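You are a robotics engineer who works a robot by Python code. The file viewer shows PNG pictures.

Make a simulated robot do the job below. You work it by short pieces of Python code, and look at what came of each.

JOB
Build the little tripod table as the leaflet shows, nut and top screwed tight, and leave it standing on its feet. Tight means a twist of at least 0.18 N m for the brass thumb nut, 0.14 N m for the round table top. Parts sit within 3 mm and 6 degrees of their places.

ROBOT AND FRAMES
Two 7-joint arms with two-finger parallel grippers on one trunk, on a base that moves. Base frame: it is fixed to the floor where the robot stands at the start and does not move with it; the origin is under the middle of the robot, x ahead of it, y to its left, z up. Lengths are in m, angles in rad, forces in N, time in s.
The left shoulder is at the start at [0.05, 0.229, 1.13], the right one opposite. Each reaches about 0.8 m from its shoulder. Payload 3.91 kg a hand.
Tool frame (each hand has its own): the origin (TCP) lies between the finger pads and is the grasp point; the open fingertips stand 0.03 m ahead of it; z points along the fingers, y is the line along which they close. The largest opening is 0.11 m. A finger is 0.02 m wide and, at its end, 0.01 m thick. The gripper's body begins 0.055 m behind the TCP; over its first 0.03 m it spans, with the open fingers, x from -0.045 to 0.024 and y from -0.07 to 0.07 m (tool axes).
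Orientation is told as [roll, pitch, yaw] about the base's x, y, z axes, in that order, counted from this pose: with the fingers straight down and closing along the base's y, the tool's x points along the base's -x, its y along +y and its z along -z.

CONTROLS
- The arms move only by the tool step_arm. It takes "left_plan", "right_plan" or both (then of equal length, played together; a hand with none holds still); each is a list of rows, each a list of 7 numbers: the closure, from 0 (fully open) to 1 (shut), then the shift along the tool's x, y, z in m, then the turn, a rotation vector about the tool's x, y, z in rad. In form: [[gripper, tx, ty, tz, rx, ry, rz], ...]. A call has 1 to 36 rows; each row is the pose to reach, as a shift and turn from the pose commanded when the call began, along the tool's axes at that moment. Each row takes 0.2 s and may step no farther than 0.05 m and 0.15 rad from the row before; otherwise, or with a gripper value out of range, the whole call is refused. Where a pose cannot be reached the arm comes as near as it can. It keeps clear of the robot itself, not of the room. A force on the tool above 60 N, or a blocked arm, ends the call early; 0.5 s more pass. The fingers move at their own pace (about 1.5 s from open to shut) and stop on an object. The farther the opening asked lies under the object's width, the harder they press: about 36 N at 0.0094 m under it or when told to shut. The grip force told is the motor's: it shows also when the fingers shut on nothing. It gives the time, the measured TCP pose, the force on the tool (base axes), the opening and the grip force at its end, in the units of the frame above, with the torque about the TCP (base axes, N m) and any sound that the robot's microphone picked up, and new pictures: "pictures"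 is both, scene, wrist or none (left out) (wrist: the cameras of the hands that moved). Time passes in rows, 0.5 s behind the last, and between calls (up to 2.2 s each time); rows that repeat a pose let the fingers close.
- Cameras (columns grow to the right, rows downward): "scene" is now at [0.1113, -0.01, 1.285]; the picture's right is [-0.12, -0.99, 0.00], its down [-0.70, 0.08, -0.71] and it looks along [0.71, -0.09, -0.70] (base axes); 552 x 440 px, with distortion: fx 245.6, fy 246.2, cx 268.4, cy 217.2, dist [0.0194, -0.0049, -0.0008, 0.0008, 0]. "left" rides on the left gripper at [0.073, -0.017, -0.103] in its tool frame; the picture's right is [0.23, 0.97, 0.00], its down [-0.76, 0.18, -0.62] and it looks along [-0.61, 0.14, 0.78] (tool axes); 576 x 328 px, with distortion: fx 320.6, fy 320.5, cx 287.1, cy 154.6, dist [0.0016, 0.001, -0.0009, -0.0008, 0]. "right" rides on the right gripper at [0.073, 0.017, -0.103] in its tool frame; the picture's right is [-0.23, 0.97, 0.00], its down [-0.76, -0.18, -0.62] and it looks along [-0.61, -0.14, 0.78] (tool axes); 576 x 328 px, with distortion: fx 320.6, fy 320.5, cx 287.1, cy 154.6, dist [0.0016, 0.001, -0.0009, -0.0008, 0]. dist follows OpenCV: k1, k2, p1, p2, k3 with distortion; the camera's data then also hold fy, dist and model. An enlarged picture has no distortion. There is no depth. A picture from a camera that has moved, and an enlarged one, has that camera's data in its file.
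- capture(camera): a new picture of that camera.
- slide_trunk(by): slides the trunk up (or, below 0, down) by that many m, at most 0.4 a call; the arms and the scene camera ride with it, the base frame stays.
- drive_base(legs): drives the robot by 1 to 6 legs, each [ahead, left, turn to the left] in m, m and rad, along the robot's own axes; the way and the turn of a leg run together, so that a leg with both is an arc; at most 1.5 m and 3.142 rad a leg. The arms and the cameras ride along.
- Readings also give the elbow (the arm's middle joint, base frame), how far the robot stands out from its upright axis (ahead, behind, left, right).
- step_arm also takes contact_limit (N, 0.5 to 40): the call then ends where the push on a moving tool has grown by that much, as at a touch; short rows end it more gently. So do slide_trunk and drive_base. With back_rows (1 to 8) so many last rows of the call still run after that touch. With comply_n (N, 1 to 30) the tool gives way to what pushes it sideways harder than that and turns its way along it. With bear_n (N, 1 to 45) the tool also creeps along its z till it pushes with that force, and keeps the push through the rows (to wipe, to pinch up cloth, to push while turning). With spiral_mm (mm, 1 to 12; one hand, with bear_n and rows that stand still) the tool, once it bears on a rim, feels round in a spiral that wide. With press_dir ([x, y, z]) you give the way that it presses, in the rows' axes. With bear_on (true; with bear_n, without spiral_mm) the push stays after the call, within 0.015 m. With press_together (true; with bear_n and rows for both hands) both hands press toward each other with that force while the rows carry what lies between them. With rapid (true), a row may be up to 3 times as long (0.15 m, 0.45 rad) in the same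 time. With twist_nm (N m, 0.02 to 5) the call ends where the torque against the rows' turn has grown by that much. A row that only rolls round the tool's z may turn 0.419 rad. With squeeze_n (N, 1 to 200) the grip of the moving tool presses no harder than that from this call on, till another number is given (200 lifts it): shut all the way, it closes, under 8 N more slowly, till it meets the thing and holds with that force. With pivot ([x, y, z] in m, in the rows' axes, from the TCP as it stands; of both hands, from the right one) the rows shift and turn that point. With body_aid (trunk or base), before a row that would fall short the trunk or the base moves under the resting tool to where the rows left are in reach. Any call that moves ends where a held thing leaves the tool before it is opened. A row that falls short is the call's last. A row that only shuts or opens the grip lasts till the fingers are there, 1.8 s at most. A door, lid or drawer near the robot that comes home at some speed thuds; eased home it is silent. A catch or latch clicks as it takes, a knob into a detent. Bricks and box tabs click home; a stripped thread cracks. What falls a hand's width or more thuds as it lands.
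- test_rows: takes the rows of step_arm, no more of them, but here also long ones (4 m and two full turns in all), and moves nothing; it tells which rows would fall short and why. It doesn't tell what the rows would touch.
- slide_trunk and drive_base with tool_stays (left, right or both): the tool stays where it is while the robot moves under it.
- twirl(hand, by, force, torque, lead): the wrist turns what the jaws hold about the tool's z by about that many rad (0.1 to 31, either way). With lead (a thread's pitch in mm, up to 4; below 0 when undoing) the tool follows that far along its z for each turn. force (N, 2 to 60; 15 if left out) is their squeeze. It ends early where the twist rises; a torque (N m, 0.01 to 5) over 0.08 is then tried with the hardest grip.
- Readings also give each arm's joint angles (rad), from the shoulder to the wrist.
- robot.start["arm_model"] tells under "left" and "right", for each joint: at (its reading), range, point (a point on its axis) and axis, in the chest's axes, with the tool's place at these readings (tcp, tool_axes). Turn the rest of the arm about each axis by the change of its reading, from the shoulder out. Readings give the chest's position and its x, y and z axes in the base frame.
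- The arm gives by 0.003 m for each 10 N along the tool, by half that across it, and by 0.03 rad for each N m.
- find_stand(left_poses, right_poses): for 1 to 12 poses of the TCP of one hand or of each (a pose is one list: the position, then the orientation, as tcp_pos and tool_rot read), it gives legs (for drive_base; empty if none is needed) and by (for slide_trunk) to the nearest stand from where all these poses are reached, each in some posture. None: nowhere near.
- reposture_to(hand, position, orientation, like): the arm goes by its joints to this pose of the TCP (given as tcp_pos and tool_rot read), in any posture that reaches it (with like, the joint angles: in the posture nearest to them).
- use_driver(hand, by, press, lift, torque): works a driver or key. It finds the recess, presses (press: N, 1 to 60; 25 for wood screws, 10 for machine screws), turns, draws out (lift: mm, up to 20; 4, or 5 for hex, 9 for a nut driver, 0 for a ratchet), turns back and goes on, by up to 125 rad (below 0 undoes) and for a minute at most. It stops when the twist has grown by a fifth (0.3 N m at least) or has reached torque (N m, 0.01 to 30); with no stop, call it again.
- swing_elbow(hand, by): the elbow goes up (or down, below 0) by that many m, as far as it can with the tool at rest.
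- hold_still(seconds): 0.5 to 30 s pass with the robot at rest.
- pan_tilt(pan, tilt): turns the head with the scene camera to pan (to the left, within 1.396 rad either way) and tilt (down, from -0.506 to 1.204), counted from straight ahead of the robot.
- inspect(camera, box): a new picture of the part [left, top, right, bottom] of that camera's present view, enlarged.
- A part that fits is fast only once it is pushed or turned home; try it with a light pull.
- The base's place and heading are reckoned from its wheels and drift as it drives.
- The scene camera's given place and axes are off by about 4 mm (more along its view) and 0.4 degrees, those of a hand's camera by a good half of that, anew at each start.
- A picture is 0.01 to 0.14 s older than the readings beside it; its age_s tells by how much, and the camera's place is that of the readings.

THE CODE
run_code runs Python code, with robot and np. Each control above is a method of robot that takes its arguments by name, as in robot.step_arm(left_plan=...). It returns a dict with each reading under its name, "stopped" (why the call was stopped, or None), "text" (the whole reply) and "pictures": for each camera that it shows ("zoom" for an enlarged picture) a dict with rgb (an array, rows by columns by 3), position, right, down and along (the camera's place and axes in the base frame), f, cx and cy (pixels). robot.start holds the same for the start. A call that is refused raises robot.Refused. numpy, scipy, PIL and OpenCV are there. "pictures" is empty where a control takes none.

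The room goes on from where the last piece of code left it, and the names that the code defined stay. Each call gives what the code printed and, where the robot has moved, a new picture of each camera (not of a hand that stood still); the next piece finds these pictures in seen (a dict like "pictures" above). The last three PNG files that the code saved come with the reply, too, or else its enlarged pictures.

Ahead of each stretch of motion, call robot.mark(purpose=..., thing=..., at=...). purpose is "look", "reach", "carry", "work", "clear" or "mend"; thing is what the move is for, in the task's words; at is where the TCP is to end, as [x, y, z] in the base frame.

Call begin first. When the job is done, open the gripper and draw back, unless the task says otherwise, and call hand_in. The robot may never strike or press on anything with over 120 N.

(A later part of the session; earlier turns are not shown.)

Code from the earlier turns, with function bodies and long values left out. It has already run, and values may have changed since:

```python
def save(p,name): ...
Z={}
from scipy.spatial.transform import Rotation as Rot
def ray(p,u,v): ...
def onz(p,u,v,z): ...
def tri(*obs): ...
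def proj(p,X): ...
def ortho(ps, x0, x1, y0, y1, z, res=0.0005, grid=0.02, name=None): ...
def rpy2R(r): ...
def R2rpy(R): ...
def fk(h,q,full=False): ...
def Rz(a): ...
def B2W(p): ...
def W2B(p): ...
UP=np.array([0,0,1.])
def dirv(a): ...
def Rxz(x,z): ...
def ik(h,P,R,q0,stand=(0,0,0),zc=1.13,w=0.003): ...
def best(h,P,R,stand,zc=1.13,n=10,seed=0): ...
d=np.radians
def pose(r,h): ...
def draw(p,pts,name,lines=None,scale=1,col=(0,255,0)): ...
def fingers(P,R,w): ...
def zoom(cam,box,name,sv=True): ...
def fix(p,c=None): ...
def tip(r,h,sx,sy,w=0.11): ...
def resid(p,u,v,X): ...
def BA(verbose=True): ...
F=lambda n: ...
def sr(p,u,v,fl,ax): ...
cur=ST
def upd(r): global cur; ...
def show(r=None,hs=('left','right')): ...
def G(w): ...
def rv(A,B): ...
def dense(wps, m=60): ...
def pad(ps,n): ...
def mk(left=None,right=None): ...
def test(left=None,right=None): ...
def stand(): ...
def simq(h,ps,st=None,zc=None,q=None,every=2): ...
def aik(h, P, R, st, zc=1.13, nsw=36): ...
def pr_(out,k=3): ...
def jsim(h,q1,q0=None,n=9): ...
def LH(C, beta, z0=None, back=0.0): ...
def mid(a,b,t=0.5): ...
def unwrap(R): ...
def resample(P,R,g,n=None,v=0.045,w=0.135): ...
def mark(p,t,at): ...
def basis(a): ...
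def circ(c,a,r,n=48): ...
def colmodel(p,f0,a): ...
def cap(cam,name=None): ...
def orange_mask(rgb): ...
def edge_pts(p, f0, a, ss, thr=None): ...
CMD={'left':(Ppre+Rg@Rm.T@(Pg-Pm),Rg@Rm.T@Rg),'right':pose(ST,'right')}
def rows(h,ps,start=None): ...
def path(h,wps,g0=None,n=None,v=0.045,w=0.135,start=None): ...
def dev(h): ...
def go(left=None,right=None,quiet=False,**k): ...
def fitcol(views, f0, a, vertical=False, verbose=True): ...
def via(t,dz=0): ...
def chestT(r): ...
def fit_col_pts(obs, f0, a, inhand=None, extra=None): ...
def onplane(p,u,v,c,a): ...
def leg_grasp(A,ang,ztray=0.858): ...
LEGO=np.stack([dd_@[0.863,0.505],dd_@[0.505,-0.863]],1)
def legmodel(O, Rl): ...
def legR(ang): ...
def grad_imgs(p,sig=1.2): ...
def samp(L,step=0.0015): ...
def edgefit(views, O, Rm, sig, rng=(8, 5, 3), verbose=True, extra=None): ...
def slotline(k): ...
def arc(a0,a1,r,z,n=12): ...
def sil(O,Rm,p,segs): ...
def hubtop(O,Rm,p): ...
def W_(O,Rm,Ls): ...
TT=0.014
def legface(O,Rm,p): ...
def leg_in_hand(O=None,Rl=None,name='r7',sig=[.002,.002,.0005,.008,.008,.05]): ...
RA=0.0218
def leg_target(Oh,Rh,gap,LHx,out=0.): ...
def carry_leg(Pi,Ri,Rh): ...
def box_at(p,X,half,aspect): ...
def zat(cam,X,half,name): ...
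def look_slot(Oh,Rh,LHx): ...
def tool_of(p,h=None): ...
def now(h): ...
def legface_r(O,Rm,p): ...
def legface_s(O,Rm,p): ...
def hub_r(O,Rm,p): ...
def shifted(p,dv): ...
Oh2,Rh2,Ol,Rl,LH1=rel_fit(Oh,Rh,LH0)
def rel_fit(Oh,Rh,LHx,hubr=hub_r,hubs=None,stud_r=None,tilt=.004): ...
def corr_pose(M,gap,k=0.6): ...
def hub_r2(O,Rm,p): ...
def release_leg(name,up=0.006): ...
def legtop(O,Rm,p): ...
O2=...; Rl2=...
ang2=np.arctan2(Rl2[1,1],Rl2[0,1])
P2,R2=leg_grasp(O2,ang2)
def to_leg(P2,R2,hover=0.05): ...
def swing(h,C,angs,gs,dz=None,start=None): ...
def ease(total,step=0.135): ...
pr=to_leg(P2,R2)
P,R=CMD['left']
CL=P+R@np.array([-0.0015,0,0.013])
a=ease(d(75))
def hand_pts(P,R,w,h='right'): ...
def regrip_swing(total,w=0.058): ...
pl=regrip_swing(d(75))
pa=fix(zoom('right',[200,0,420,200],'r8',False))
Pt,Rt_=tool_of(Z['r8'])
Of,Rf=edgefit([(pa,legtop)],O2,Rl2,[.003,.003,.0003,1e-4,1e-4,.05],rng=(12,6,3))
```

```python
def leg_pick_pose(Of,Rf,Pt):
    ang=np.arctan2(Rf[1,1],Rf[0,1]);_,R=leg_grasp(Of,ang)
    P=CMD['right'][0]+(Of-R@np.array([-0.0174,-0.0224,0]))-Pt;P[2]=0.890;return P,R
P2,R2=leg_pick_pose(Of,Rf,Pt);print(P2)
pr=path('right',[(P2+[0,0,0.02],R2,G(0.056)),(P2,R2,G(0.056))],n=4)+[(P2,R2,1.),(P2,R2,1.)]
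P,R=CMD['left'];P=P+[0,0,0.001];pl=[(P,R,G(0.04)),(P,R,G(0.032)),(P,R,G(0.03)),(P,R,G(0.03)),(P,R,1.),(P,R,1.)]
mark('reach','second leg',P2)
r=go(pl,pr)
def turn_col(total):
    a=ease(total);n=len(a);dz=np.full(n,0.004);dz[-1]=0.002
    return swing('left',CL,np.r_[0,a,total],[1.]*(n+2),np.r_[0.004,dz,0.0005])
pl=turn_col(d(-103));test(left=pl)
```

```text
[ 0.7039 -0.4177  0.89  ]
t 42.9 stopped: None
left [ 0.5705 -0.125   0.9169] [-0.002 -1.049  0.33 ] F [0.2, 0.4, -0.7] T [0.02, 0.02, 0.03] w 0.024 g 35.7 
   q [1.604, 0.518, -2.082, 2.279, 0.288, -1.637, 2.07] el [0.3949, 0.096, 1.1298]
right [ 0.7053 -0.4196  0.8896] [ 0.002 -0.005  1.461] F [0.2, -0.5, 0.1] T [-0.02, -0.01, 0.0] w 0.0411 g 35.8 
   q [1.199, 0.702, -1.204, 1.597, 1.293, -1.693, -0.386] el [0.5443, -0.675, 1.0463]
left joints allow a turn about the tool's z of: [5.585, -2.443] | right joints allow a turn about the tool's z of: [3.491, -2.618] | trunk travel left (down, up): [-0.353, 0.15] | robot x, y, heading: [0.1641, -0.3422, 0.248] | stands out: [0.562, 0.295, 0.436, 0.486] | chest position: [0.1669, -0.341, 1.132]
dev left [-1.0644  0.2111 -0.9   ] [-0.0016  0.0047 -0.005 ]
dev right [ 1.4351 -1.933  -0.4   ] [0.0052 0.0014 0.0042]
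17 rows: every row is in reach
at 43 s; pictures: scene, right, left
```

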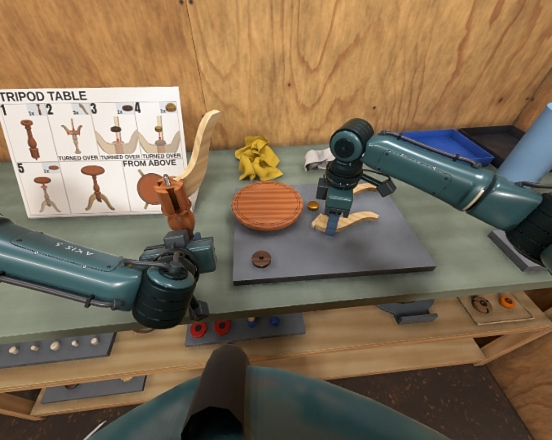

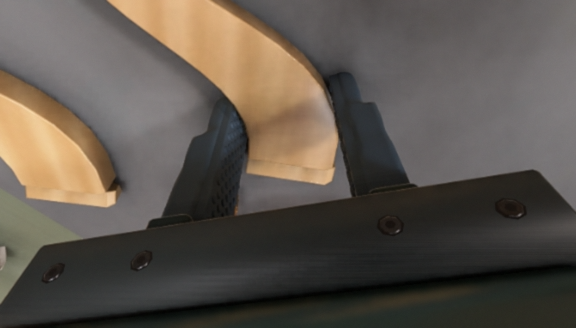

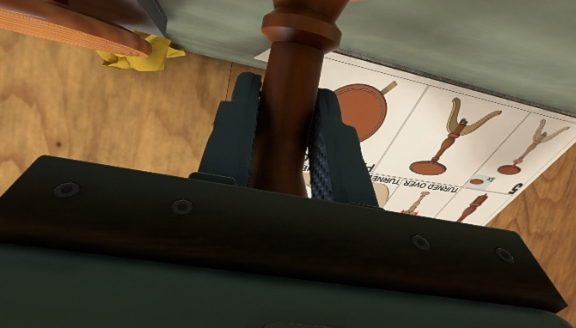

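```python
def turn_col(total):
    a=ease(total);n=len(a);dz=np.full(n,0.004);dz[-1]=0.002
    return swing('left',CL,np.r_[0,a,total],[1.]*(n+2),np.r_[0.004,dz,-0.0007])
pl=turn_col(d(-103));mark('work','column',pl[-1][0])
r=go(left=pl)
Rh=Rz(d(-10.3));ph=fix(zoom('scene',[135,160,210,220],'s6_hub',False))
def hubtop2(O,Rm,p):
    return [slotline(k)[1:5] for k in (0,1)]+[arc(k*2*np.pi/3+.4,(k+1)*2*np.pi/3-.4,.0225,0) for k in range(3)]+sil(O,Rm,p,[((.003,.0035),(.014,.0035))])
Oh,Rh=edgefit([(ph,hubtop2)],np.array([0.5801,-0.122,1.0516]),Rh,[.005,.005,.0003,.005,.005,.1],rng=(14,8,4,3))
print(Oh,np.degrees(np.arctan2(Rh[1,0],Rh[0,0])))
pc=fix(zoom('scene',[135,160,250,280],'s6_col',False));draw(pc,None,'b.png',colmodel(pc,Oh-0.211*UP,UP),scale=2);
draw(ph,None,'a.png',W_(Oh,Rh,hubtop2(Oh,Rh,ph)),scale=2);
```

```text
t 46.6 stopped: None
left [ 0.58   -0.1105  0.9166] [-0.011 -1.056 -1.456] F [-0.8, -0.5, -1.1] T [0.11, -0.01, 0.02] w 0.024 g 35.6 
   q [1.691, 0.838, -2.143, 1.613, -0.218, 0.855, 1.361] el [0.3179, 0.158, 1.1495]
left joints allow a turn about the tool's z of: [4.887, -1.92] | trunk travel left (down, up): [-0.353, 0.15] | robot x, y, heading: [0.1641, -0.3422, 0.248] | stands out: [0.562, 0.295, 0.521, 0.487] | chest position: [0.1674, -0.3405, 1.1333]
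dev left [-1.6733 -1.1997 -0.5   ] [-0.0025  0.0042 -0.0011]
fit n [86] med px [0.74] x mm [-0.6162 -1.4535  0.0455] deg [ 0.0132 -0.2555  0.161 ] sd [0.32 0.32 0.29] [0.23 0.22 0.55]
[ 0.5792 -0.1233  1.0516] -10.139046323574137
at 47 s; pictures: scene, left, b.png, a.png
```

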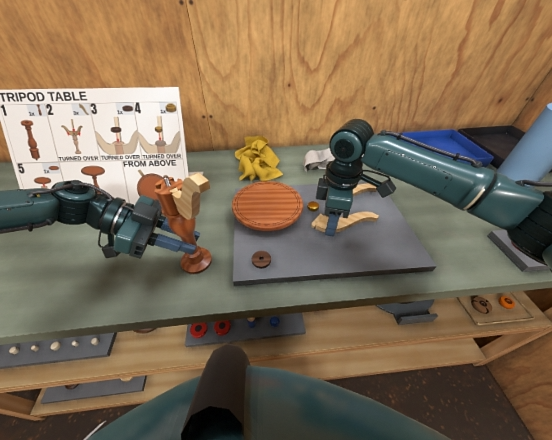

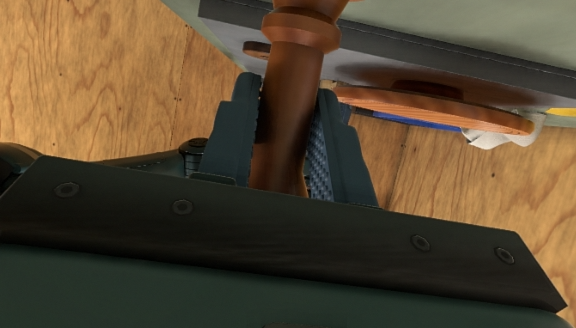

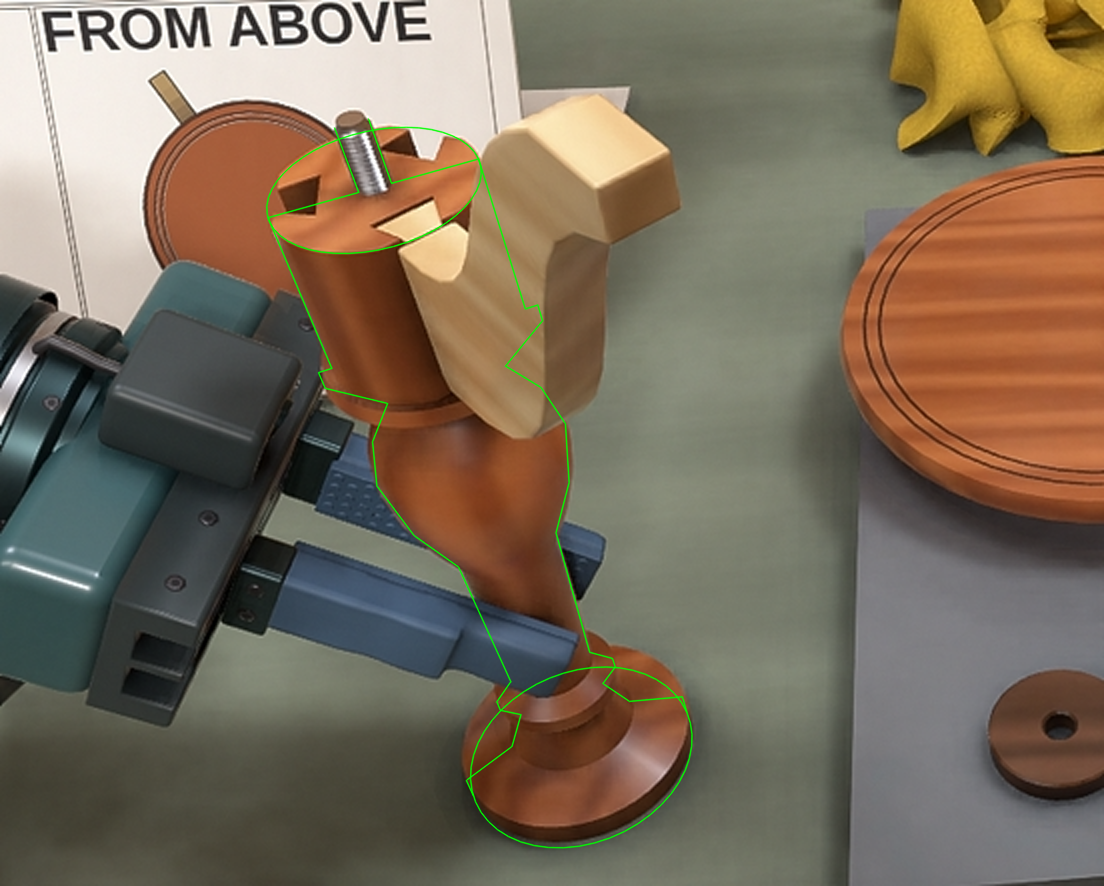

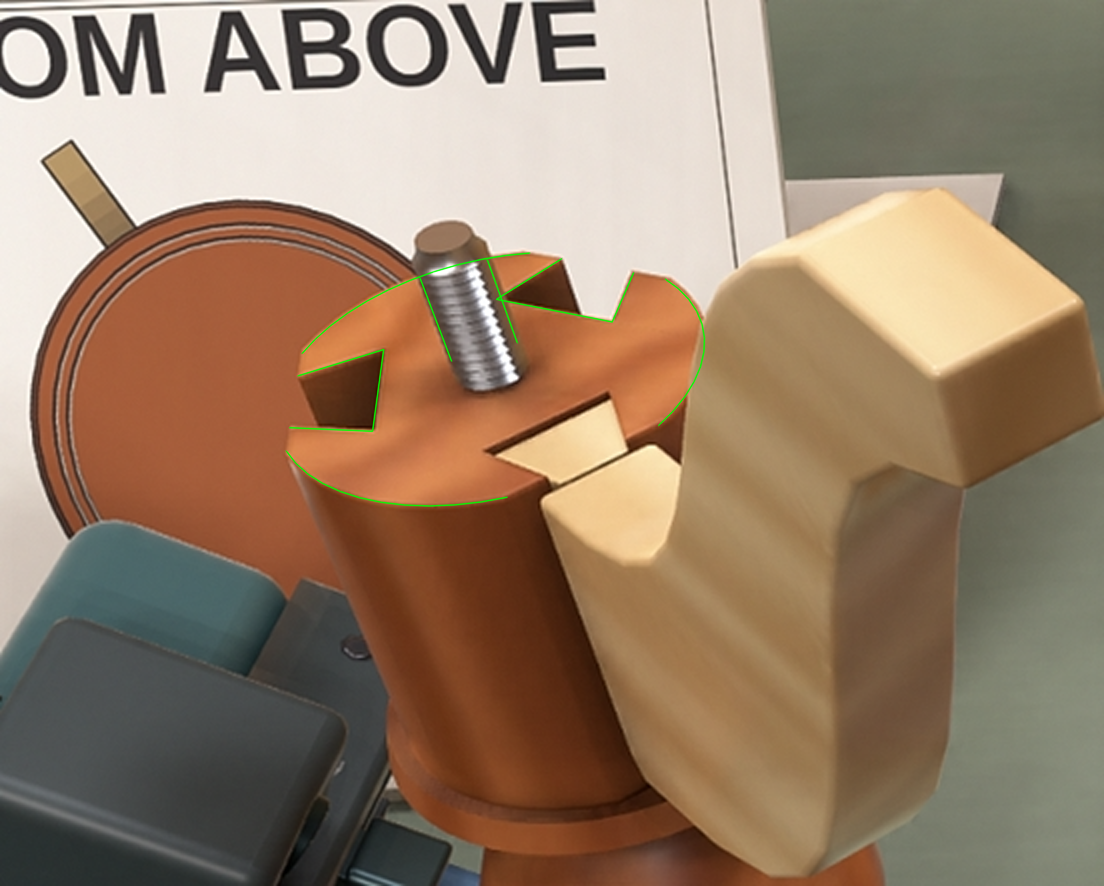

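```python
zoom('left',[325,60,545,160],'l9_top')
def inhand(LHx):
    pl_=fix(zoom('right',[170,10,400,200],'r7',False));P,R=tool_of(Z['r7'])
    Ol,Rl=edgefit([(pl_,legface_r)],P+R@LHx[0],R@LHx[1],[.002,.002,.0003,.006,.006,.05],rng=(12,6,3));return R.T@(Ol-P),R.T@Rl
LH2=inhand(LH1);print(LH2,LH1[0])
OFF=np.array([0.0034,0.0028,-0.0023])
Rh=Rz(np.arctan2(Rh[1,0],Rh[0,0]))
Pi,Ri=leg_target(Oh+OFF,Rh,0.004,LH2)
ps=carry_leg(Pi,Ri,Rh);test(right=ps);simq('right',ps,every=4)
def leg_cloud(Oh,az):
    Rl=np.stack([dirv(az),UP,-dirv(az+np.pi/2)],1);P_,_=samp([(r,u,0) for r,u in LEGO],0.004);return Oh+RA*dirv(az)+P_@Rl.T
from scipy.spatial.distance import cdist
def hand_cloud(P,R,w,h='right'):
    yc=0.017 if h=='right' else -0.017;L=[]
    def box(x0,x1,y0,y1,z0,z1,s=0.008):
        g=np.meshgrid(*[np.linspace(a,b,max(2,int((b-a)/s)+1)) for a,b in((x0,x1),(y0,y1),(z0,z1))]);L.append(np.stack([k.ravel() for k in g],1))
    for sy in(-1,1):
        box(-.01,.01,*sorted([sy*w/2,sy*(w/2+.01)]),.008,.03,.005);box(-.012,.012,*sorted([sy*w/2,sy*(w/2+.016)]),-.055,.008,.006)
    box(-.024,.024,-.07,.07,-.105,-.055);box(-.045,-.024,-.03,.03,-.11,-.06);box(.06,.103,yc-.017,yc+.017,-.135,-.095)
    L.append(np.array([(.047*np.cos(t),.047*np.sin(t),z) for t in np.arange(24)*np.pi/12 for z in np.arange(-.24,-.1,.01)]))
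    return P+np.vstack(L)@R.T
az=np.arctan2(Rh[1,0],Rh[0,0]);cl=leg_cloud(Oh,az-d(120))
print([round(cdist(hand_cloud(P,R,0.041),cl).min()-0.007,3) for P,R,g in ps[8:]+[(Pi-[0,0,.05],Ri,1),(Pi-[0,0,.05]-0.05*Ri[:,2],Ri,1)]])
mark('carry','second leg',Pi-[0,0,0.048])
r=go(right=ps)
M=rel_fit(Oh,Rh,LH2,hubr=hub_r2,hubs=hubtop2)
```

```text
fit n [100] med px [0.24] x mm [ 0.4416  0.3127 -0.2558] deg [-0.0618 -0.074  -0.1537] sd [0.22 0.16 0.23] [0.32 0.32 0.24]
(array([-0.0167, -0.0224,  0.0233]), array([[ 0.91  ,  0.4146, -0.0021],
       [ 0.4146, -0.91  , -0.0041],
       [-0.0036,  0.0028, -1.    ]])) [-0.0172 -0.0223  0.023 ]
turn 132.9080209890084
20 rows: every row is in reach
0 [ 1.25  0.7  -1.21  1.61  1.33 -1.72 -0.37] err 0.0000 margin 0.28 [ 0.29 -0.42 -0.07]
4 [ 1.32  0.73 -1.15  1.87  1.21 -1.58 -0.47] err 0.0000 margin 0.42 [ 0.29 -0.42 -0.05]
8 [ 1.31  0.71 -1.13  2.02  0.99 -1.31 -0.65] err 0.0000 margin 0.50 [ 0.29 -0.42 -0.06]
12 [ 1.26  0.65 -1.15  2.01  0.8  -0.93 -0.89] err 0.0000 margin 0.50 [ 0.3  -0.4  -0.07]
16 [ 1.26  0.59 -1.25  1.89  0.74 -0.41 -1.23] err 0.0000 margin 0.62 [ 0.31 -0.39 -0.08]
19 [ 1.2   0.57 -1.29  1.91  0.65 -0.2  -1.36] err 0.0000 margin 0.61 [ 0.3  -0.38 -0.09]
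[np.float64(0.132), np.float64(0.124), np.float64(0.115), np.float64(0.107), np.float64(0.099), np.float64(0.091), np.float64(0.083), np.float64(0.076), np.float64(0.069), np.float64(0.062), np.float64(0.042), np.float64(0.03), np.float64(0.029), np.float64(0.037)]
t 50.9 stopped: None
right [ 0.6241 -0.1512  1.0839] [-1.571  0.425  2.967] F [-0.3, -0.2, -0.7] T [0.03, 0.02, 0.0] w 0.0411 g 35.3 
   q [1.187, 0.571, -1.281, 1.909, 0.675, -0.208, -1.393] el [0.5571, -0.6329, 1.0367]
right joints allow a turn about the tool's z of: [4.712, -4.189] | trunk travel left (down, up): [-0.353, 0.15] | robot x, y, heading: [0.1641, -0.3422, 0.248] | stands out: [0.531, 0.295, 0.521, 0.445] | chest position: [0.1673, -0.3406, 1.1338]
dev right [-0.0974  0.262   0.0878] [-0.0022  0.0029 -0.0011]
fit n [100] med px [0.35] x mm [-0.3357 -0.3512 -0.0198] deg [ 0.0236 -0.0803  0.1107] sd [0.23 0.23 0.23] [0.33 0.32 0.27]
fit n [69] med px [0.33] x mm [ 1.2613  2.1677 -1.0194] deg [ 0.0001 -0.     -0.0001] sd [0.87 0.69 0.8 ] [0.01 0.01 0.01]
fit n [86] med px [0.6] x mm [ 0.0128 -0.7761  0.0667] deg [ 0.0407 -0.1397 -0.0112] sd [0.32 0.32 0.29] [0.2 0.2 0.6]
hub [ 0.5777 -0.1249  1.0495] -10.15025611564538 [-0.0025 -0.0003  1.    ] 
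lead end rel (radial,tang,up) mm [1.1586 4.9362 0.2617] turn needed (hub axes) deg [ 0.1389 -0.1965  0.1474]
at 51 s; pictures: scene, right, l9_top.png, a.png, b.png
```

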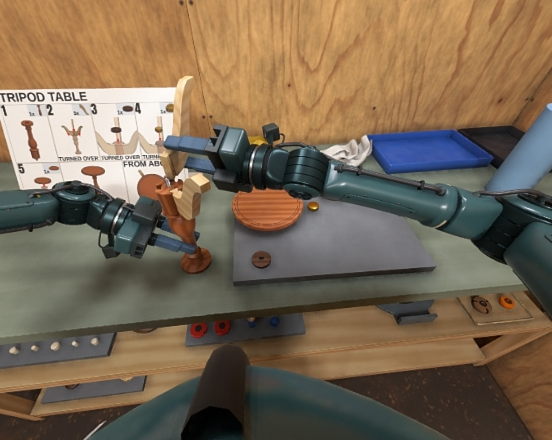

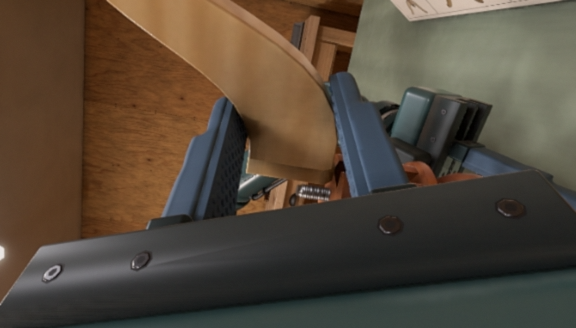

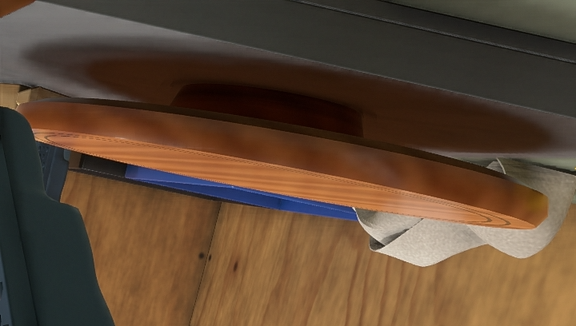

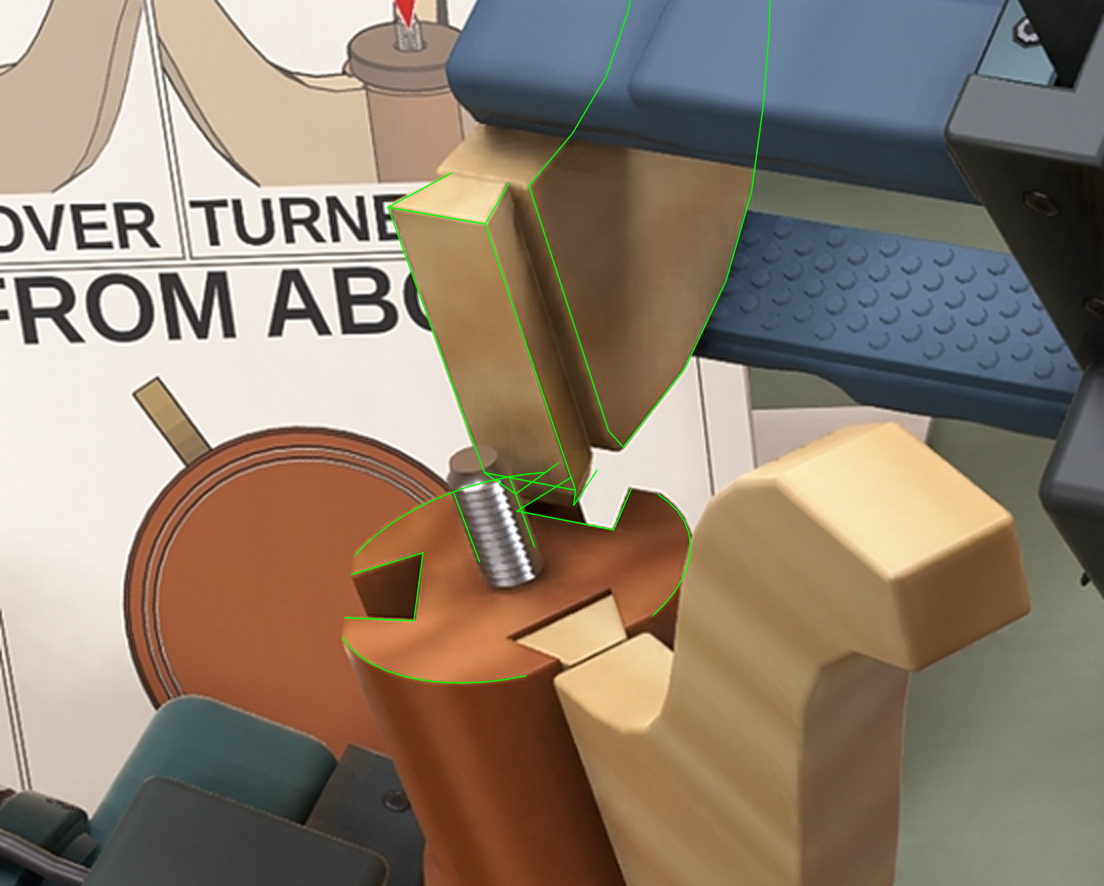

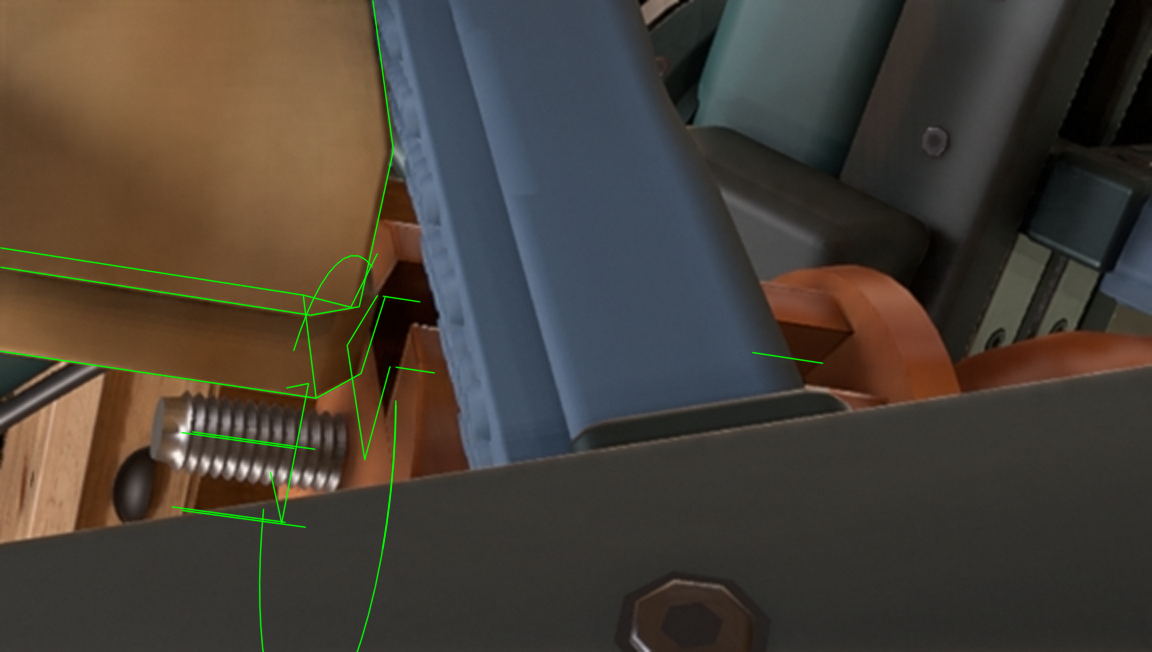

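```python
M=rel_fit(Oh,Rh,M['LH'],hubr=hub_r2,hubs=hubtop2,stud_r=(169.5,226))
```

```text
fit n [100] med px [0.36] x mm [-0.0011  0.0221 -0.0076] deg [ 0.0326 -0.0748 -0.0609] sd [0.23 0.22 0.23] [0.33 0.32 0.26]
fit n [70] med px [0.36] x mm [ 1.445   2.0214 -1.139 ] deg [ 0.0001 -0.     -0.0001] sd [0.86 0.69 0.8 ] [0.01 0.01 0.01]
fit n [86] med px [0.62] x mm [ 0.0184 -0.7793  0.0715] deg [ 0.0548 -0.1483 -0.0085] sd [0.32 0.32 0.29] [0.2 0.2 0.6]
tri [ 0.5805 -0.1228  1.0477] [0.0004, 0.0004]
fit n [82, 32] med px [0.61, 0.52] x mm [-0.0033  0.0217 -0.2938] deg [-0.1987 -0.1615 -0.5755] sd [0.08 0.09 0.09] [0.17 0.17 0.48]
hub [ 0.5805 -0.1228  1.0474] -10.722990204570404 [-0.0049  0.0034  1.    ] 
lead end rel (radial,tang,up) mm [-1.2807  2.6394  2.3723] turn needed (hub axes) deg [-0.0767 -0.4271 -0.3511]
at 51 s; pictures: a.png, b.png
```

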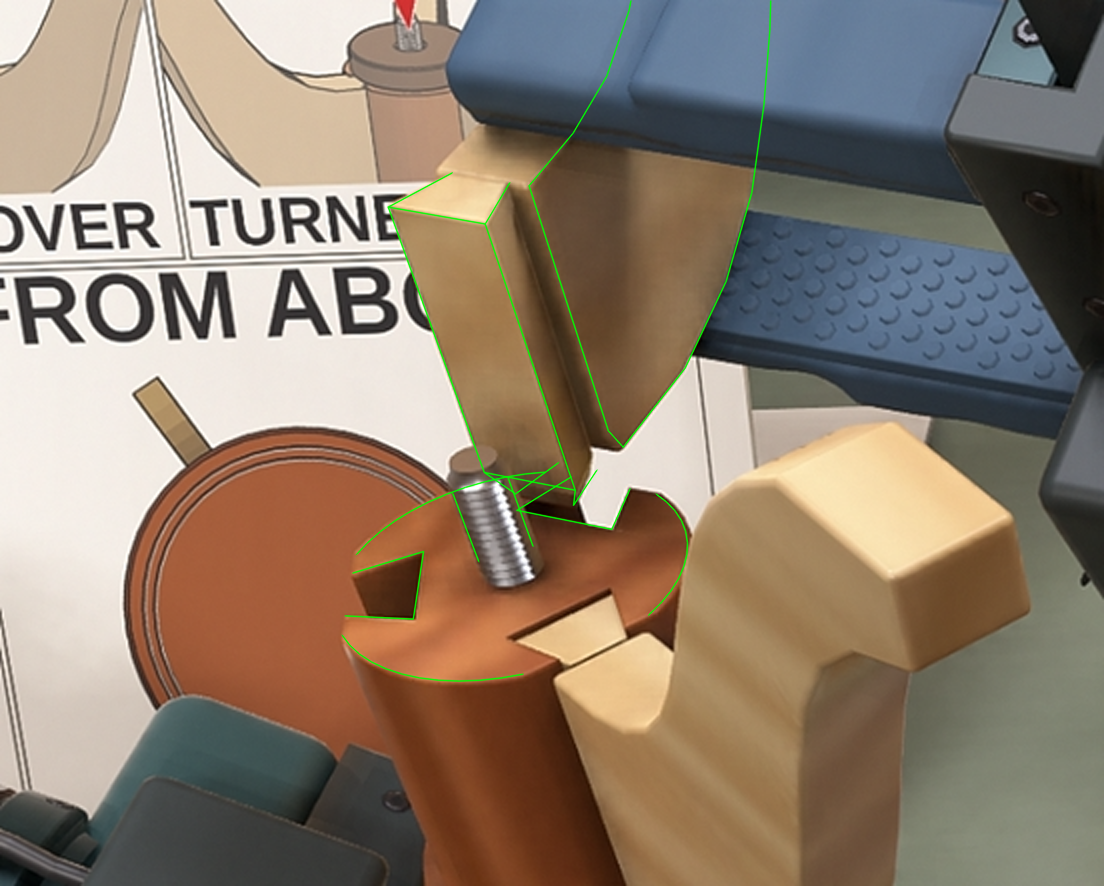

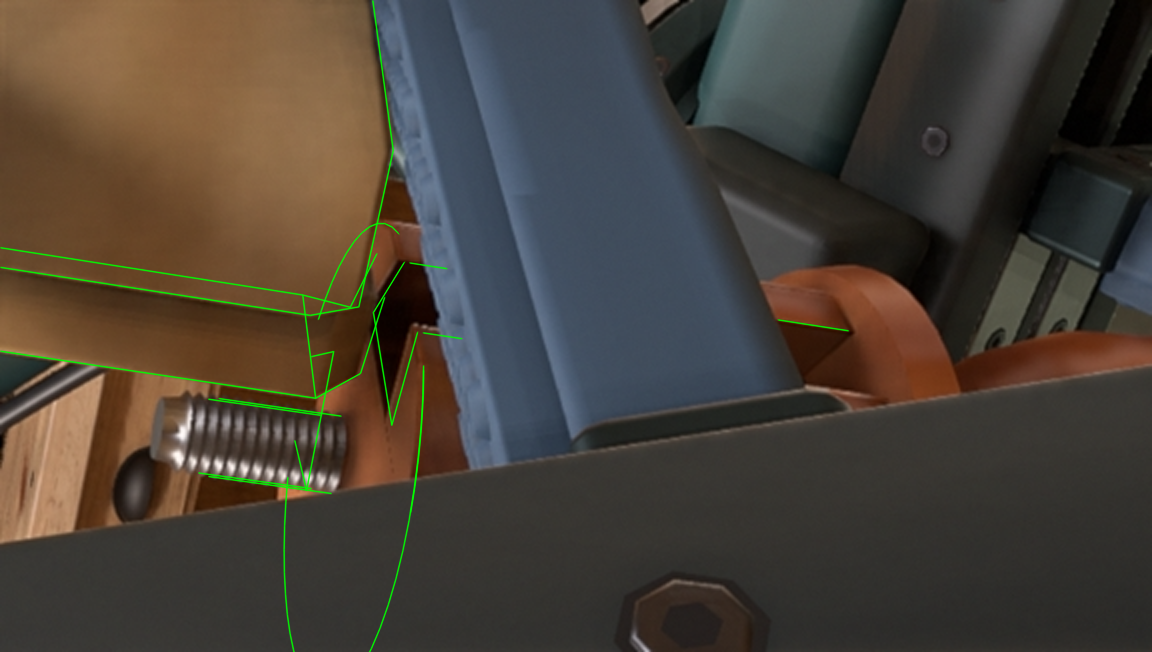

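```python
def insert_leg(M,name):
    Pn,Rn=corr_pose(M,0.0015,k=0.5);P,R=CMD['right']
    mark('work',name,Pn-[0,0,0.046])
    ps=[(Pn+[0,0,0.0007],Rn,1),(Pn,Rn,1)]+[(Pn-[0,0,z],Rn,1) for z in [0.002,0.005,0.008,0.012,0.017,0.022,0.027,0.032,0.037,0.041,0.044,0.047,0.049,0.051,0.052,0.052]]
    r=go(right=ps,contact_limit=12);print(Pn,cur['left_wrist_force'],cur['left_ft_torque']);return Pn
Pn=insert_leg(M,'second leg')
zoom('scene',[145,160,215,216],'a');
```

```text
t 54.7 stopped: None
right [ 0.6238 -0.155   1.0338] [-1.587  0.427  2.961] F [1.2, -0.6, 7.2] T [0.16, 0.17, -0.03] w 0.0411 g 35.6 
   q [1.061, 0.569, -1.285, 1.869, 0.586, -0.12, -1.428] el [0.5429, -0.6378, 1.0088]
right joints allow a turn about the tool's z of: [4.712, -4.014] | trunk travel left (down, up): [-0.353, 0.15] | robot x, y, heading: [0.1641, -0.3422, 0.248] | stands out: [0.531, 0.295, 0.521, 0.444] | chest position: [0.1678, -0.3391, 1.1338]
dev right [-0.976  -0.6826  2.7382] [0.0131 0.0019 0.0026]
[ 0.6248 -0.1543  1.0831] [0.9, 0.8, 0.2] [0.03, -0.02, -0.02]
at 55 s; pictures: scene, right, a.png
```

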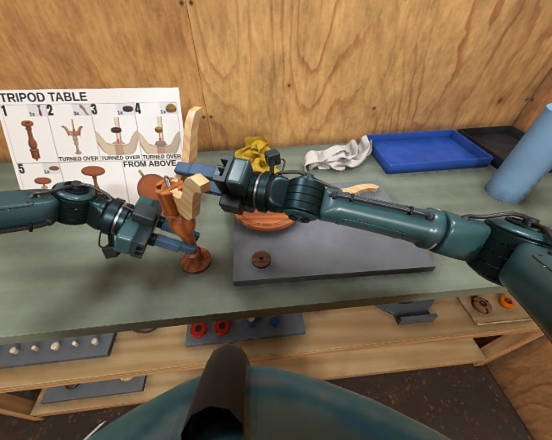

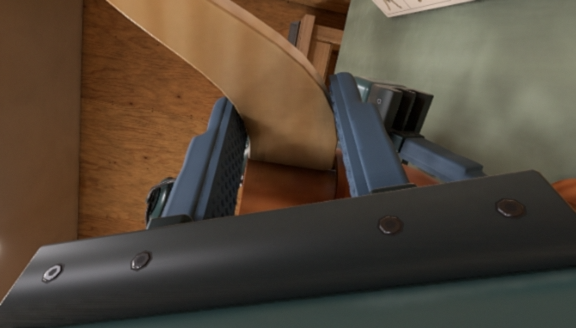

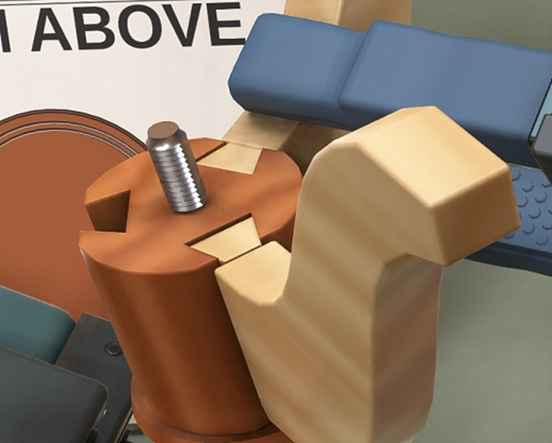

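```python
r=release_leg('second leg',up=0.004)
A3=onz(F('r3_leg23'),371,277,0.872);print(A3,onz(F('s5_legs'),164,53,0.872))
O3,Rl3=edgefit([(F('r3_leg23'),legtop),(F('s5_legs'),legtop)],np.r_[A3[:2],0.865],legR(d(-29)),[.003,.003,.001,1e-4,1e-4,.05],rng=(8,5,3))
ang3=np.arctan2(Rl3[1,1],Rl3[0,1]);print(O3,np.degrees(ang3))
draw(F('r3_leg23'),None,'b.png',legmodel(O3,Rl3));
P3,R3=leg_grasp(O3,ang3);pr=to_leg(P3,R3)
print([round(hand_pts(P,R,0.058)[:,2].min(),3) for P,R,g in pr])
cl=np.vstack([leg_cloud(Oh,az-d(120)),leg_cloud(Oh,az)])
print('right',[round(cdist(hand_cloud(P,R,0.058),cl).min()-0.007,3) for P,R,g in pr[:8]])
CL=CL+[-0.0003,-0.0005,0]
pl=regrip_swing(d(105));print('left',[round(cdist(hand_cloud(P,R,0.058,'left'),cl).min()-0.007,3) for P,R,g in pl])
test(pl,pr);simq('right',pr,every=5);
```

```text
t 56.4 stopped: None
right [ 0.6257 -0.2056  1.0393] [-1.576  0.429  2.966] F [-0.6, -0.5, 0.2] T [-0.01, 0.01, -0.01] w 0.0563 g 0.1 
   q [1.11, 0.749, -1.339, 1.974, 0.621, -0.049, -1.393] el [0.5323, -0.6849, 1.0309]
right joints allow a turn about the tool's z of: [5.585, -3.84] | trunk travel left (down, up): [-0.353, 0.15] | robot x, y, heading: [0.1641, -0.3422, 0.248] | stands out: [0.527, 0.295, 0.521, 0.49] | chest position: [0.168, -0.3388, 1.1337]
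dev right [-1.0311 -0.135  -0.6706] [0.0029 0.0017 0.003 ]
[ 0.8462 -0.4232  0.872 ] [ 0.8452 -0.4239  0.872 ]
fit n [104, 104] med px [0.29, 0.39] x mm [ 1.2188 -0.7601  0.5259] deg [ 0.0003  0.0002 -1.1004] sd [0.29 0.41 0.46] [0.01 0.01 0.23]
[ 0.845  -0.4239  0.8655] -30.100373792534658
[np.float64(0.968), np.float64(0.971), np.float64(0.976), np.float64(0.982), np.float64(0.989), np.float64(0.991), np.float64(0.989), np.float64(0.985), np.float64(0.98), np.float64(0.975), np.float64(0.97), np.float64(0.965), np.float64(0.959), np.float64(0.953), np.float64(0.947), np.float64(0.941), np.float64(0.928), np.float64(0.915), np.float64(0.91)]
right [np.float64(0.045), np.float64(0.064), np.float64(0.081), np.float64(0.099), np.float64(0.115), np.float64(0.13), np.float64(0.143), np.float64(0.157)]
left [np.float64(0.05), np.float64(0.05), np.float64(0.053), np.float64(0.06), np.float64(0.059), np.float64(0.056), np.float64(0.052), np.float64(0.049), np.float64(0.045), np.float64(0.04), np.float64(0.036), np.float64(0.031), np.float64(0.026), np.float64(0.023), np.float64(0.02), np.float64(0.018), np.float64(0.018)]
19 rows: every row is in reach
0 [ 1.1   0.79 -1.31  2.01  0.64 -0.11 -1.36] err 0.0000 margin 0.51 [ 0.26 -0.44 -0.1 ]
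5 [ 1.21  0.98 -1.22  2.1   0.91 -0.62 -1.06] err 0.0000 margin 0.41 [ 0.23 -0.48 -0.06]
10 [ 1.38  0.85 -1.24  1.89  1.15 -1.17 -0.8 ] err 0.0000 margin 0.62 [ 0.27 -0.45 -0.03]
15 [ 1.46  0.64 -1.3   1.37  1.35 -1.56 -0.71] err 0.0000 margin 0.45 [ 0.31 -0.4  -0.02]
18 [ 1.46  0.52 -1.34  0.97  1.39 -1.66 -0.79] err 0.0000 margin 0.35 [ 0.33 -0.37 -0.03]
at 56 s; pictures: scene, right, b.png
```

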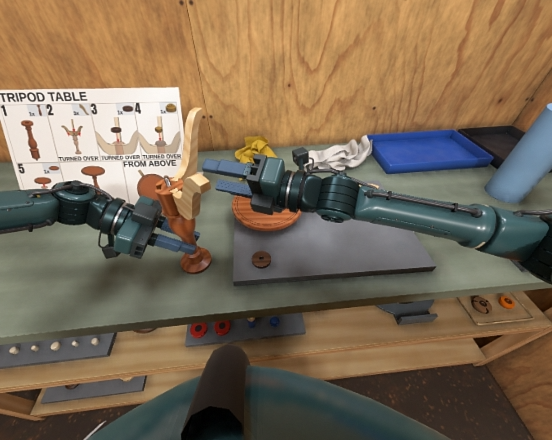

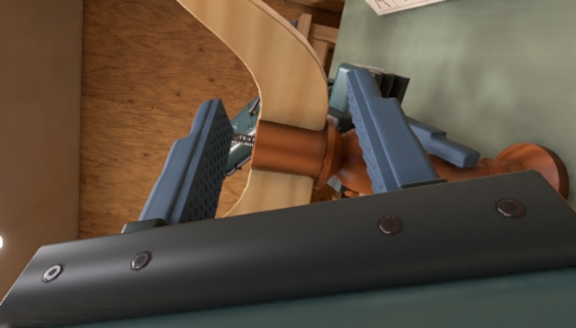

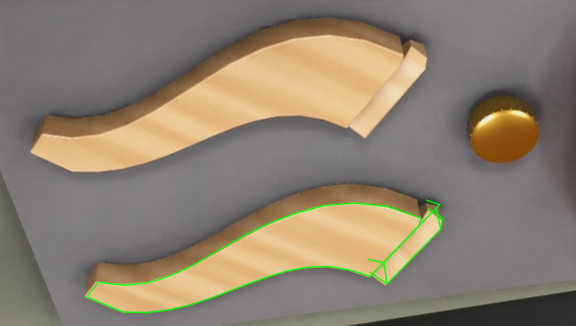

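```python
mark('reach','third leg',P3)
r=go(pl,pr)
pa=fix(zoom('right',[200,0,420,200],'r8',False));Pt,Rt_=tool_of(Z['r8'])
Of,Rf=edgefit([(pa,legtop)],O3,Rl3,[.003,.003,.0003,1e-4,1e-4,.05],rng=(12,6,3));draw(pa,None,'a.png',legmodel(Of,Rf))
print(Of,np.degrees(np.arctan2(Rf[1,1],Rf[0,1])),Pt)
```

```text
t 60.6 stopped: None
left [ 0.5688 -0.1265  0.9159] [-0.003 -1.049  0.366] F [0.3, -0.1, -0.1] T [0.0, 0.01, 0.02] w 0.0581 g 0.0 
   q [1.445, 0.55, -1.936, 2.265, 0.225, -1.717, 1.958] el [0.384, 0.1027, 1.0905]
right [ 0.8205 -0.4414  0.9395] [0.006 0.002 1.473] F [0.4, -0.5, -0.7] T [-0.04, 0.04, -0.01] w 0.0575 g 0.0 
   q [1.431, 0.508, -1.285, 0.96, 1.346, -1.682, -0.801] el [0.574, -0.6125, 1.1033]
left joints allow a turn about the tool's z of: [5.585, -2.443] | right joints allow a turn about the tool's z of: [3.84, -2.094] | trunk travel left (down, up): [-0.353, 0.15] | robot x, y, heading: [0.1641, -0.3422, 0.248] | stands out: [0.669, 0.295, 0.441, 0.43] | chest position: [0.1677, -0.3396, 1.1339]
dev left [-2.048  -0.5544 -1.2   ] [-0.0023  0.0045 -0.0048]
dev right [-0.0593 -1.151  -0.5   ] [-0.0014  0.0062 -0.0001]
fit n [104] med px [0.23] x mm [1.5931 0.1638 0.0118] deg [-0.     -0.      0.0205] sd [0.19 0.11 0.26] [0.01 0.01 0.18]
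[ 0.8443 -0.4253  0.8655] -30.079885041544827 [ 0.8187 -0.4397  0.9366]
at 61 s; pictures: scene, right, left, a.png
```

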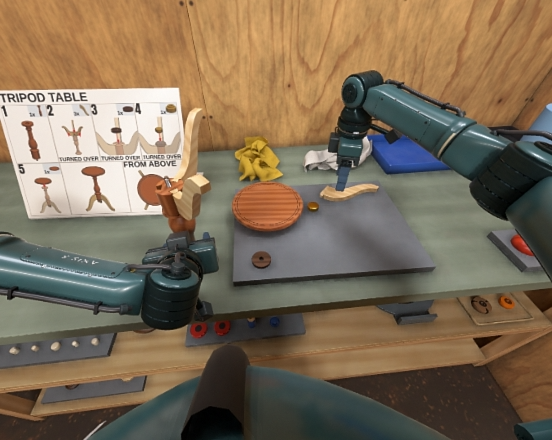

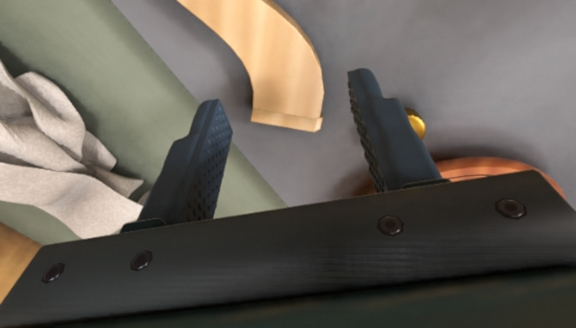

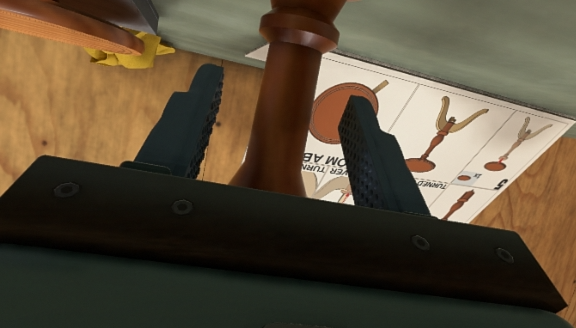

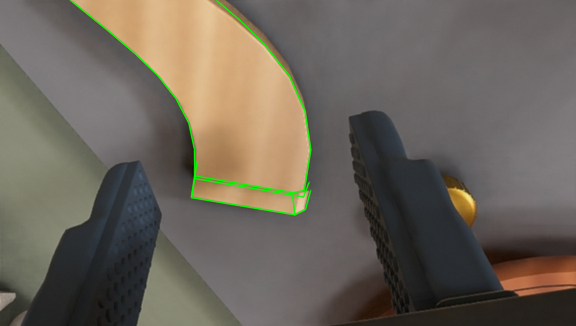

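```python
P3,R3=leg_pick_pose(Of,Rf,Pt);print(P3)
pr=path('right',[(P3+[0,0,0.02],R3,G(0.056)),(P3,R3,G(0.056))],n=4)+[(P3,R3,1.),(P3,R3,1.)]
P,R=CMD['left'];P=P+[0,0,0.0005]+0.0005*R[:,2];pl=[(P,R,G(0.04)),(P,R,G(0.032)),(P,R,G(0.03)),(P,R,G(0.03)),(P,R,1.),(P,R,1.)]
mark('reach','third leg',P3)
r=go(pl,pr)
pl=turn_col(d(-120));tt=robot.test_rows(**mk(left=pl))['text'];print(tt)
if 'every row' in tt and cur['left_width']>0.022:
    mark('work','column',pl[-1][0])
    r=go(left=pl)
    Rh=Rz(d(-10.3));ph=fix(zoom('scene',[135,160,210,220],'s6_hub',False))
    def hubtop3(O,Rm,p):
        return [slotline(0)[1:5]]+[arc(k*2*np.pi/3+.4,(k+1)*2*np.pi/3-.4,.0225,0) for k in range(3)]+sil(O,Rm,p,[((.003,.0035),(.014,.0035))])
    Oh,Rh=edgefit([(ph,hubtop3)],np.array([0.5792,-0.1233,1.0516]),Rh,[.005,.005,.0003,.005,.005,.1],rng=(14,8,4,3))
    print(Oh,np.degrees(np.arctan2(Rh[1,0],Rh[0,0])))
    pc=fix(zoom('scene',[135,160,250,280],'s6_col',False));draw(pc,None,'b.png',colmodel(pc,Oh-0.211*UP,UP),scale=2);
    draw(ph,None,'a.png',W_(Oh,Rh,hubtop3(Oh,Rh,ph)),scale=2);
```

```text
[ 0.8221 -0.441   0.89  ]
t 62.6 stopped: None
left [ 0.5692 -0.1266  0.916 ] [-0.001 -1.049  0.366] F [0.0, -0.3, 0.0] T [0.05, -0.03, 0.01] w 0.0243 g 36.0 
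   q [1.445, 0.55, -1.936, 2.265, 0.227, -1.717, 1.957] el [0.3861, 0.1031, 1.0914]
right [ 0.8208 -0.4411  0.8906] [-0.003  0.     1.473] F [0.0, -0.7, -0.2] T [0.02, 0.05, -0.05] w 0.041 g 36.0 
   q [1.347, 0.504, -1.29, 0.946, 1.311, -1.592, -0.813] el [0.5737, -0.6108, 1.0783]
left joints allow a turn about the tool's z of: [5.585, -2.443] | right joints allow a turn about the tool's z of: [3.84, -2.094] | trunk travel left (down, up): [-0.353, 0.15] | robot x, y, heading: [0.1641, -0.3422, 0.248] | stands out: [0.669, 0.295, 0.441, 0.429] | chest position: [0.1678, -0.3395, 1.1339]
dev left [-2.0537 -0.8106 -1.353 ] [-0.0013  0.0048 -0.003 ]
dev right [-1.3313 -0.0824  0.6   ] [-0.0003 -0.003  -0.0004]
every row is in reach
t 66.9 stopped: None
left [ 0.5838 -0.1092  0.9162] [-0.007 -1.054 -1.72 ] F [0.3, -0.7, 1.6] T [0.02, -0.18, -0.04] w 0.0243 g 35.7 
   q [1.684, 0.693, -2.162, 1.4, -0.188, 1.155, 1.225] el [0.3544, 0.136, 1.1462]
left joints allow a turn about the tool's z of: [4.712, -1.92] | trunk travel left (down, up): [-0.353, 0.15] | robot x, y, heading: [0.1641, -0.3422, 0.248] | stands out: [0.669, 0.295, 0.487, 0.429] | chest position: [0.1672, -0.34, 1.1312]
dev left [-1.0679  0.7028 -0.453 ] [0.0004 0.0024 0.0001]
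fit n [59] med px [0.44] x mm [0.3883 0.0573 0.0769] deg [ 0.0966 -0.2304 -0.8532] sd [0.33 0.33 0.29] [0.23 0.22 0.75]
[ 0.5796 -0.1233  1.0517] -11.153393928608411
at 67 s; pictures: scene, right, left, b.png, a.png
```

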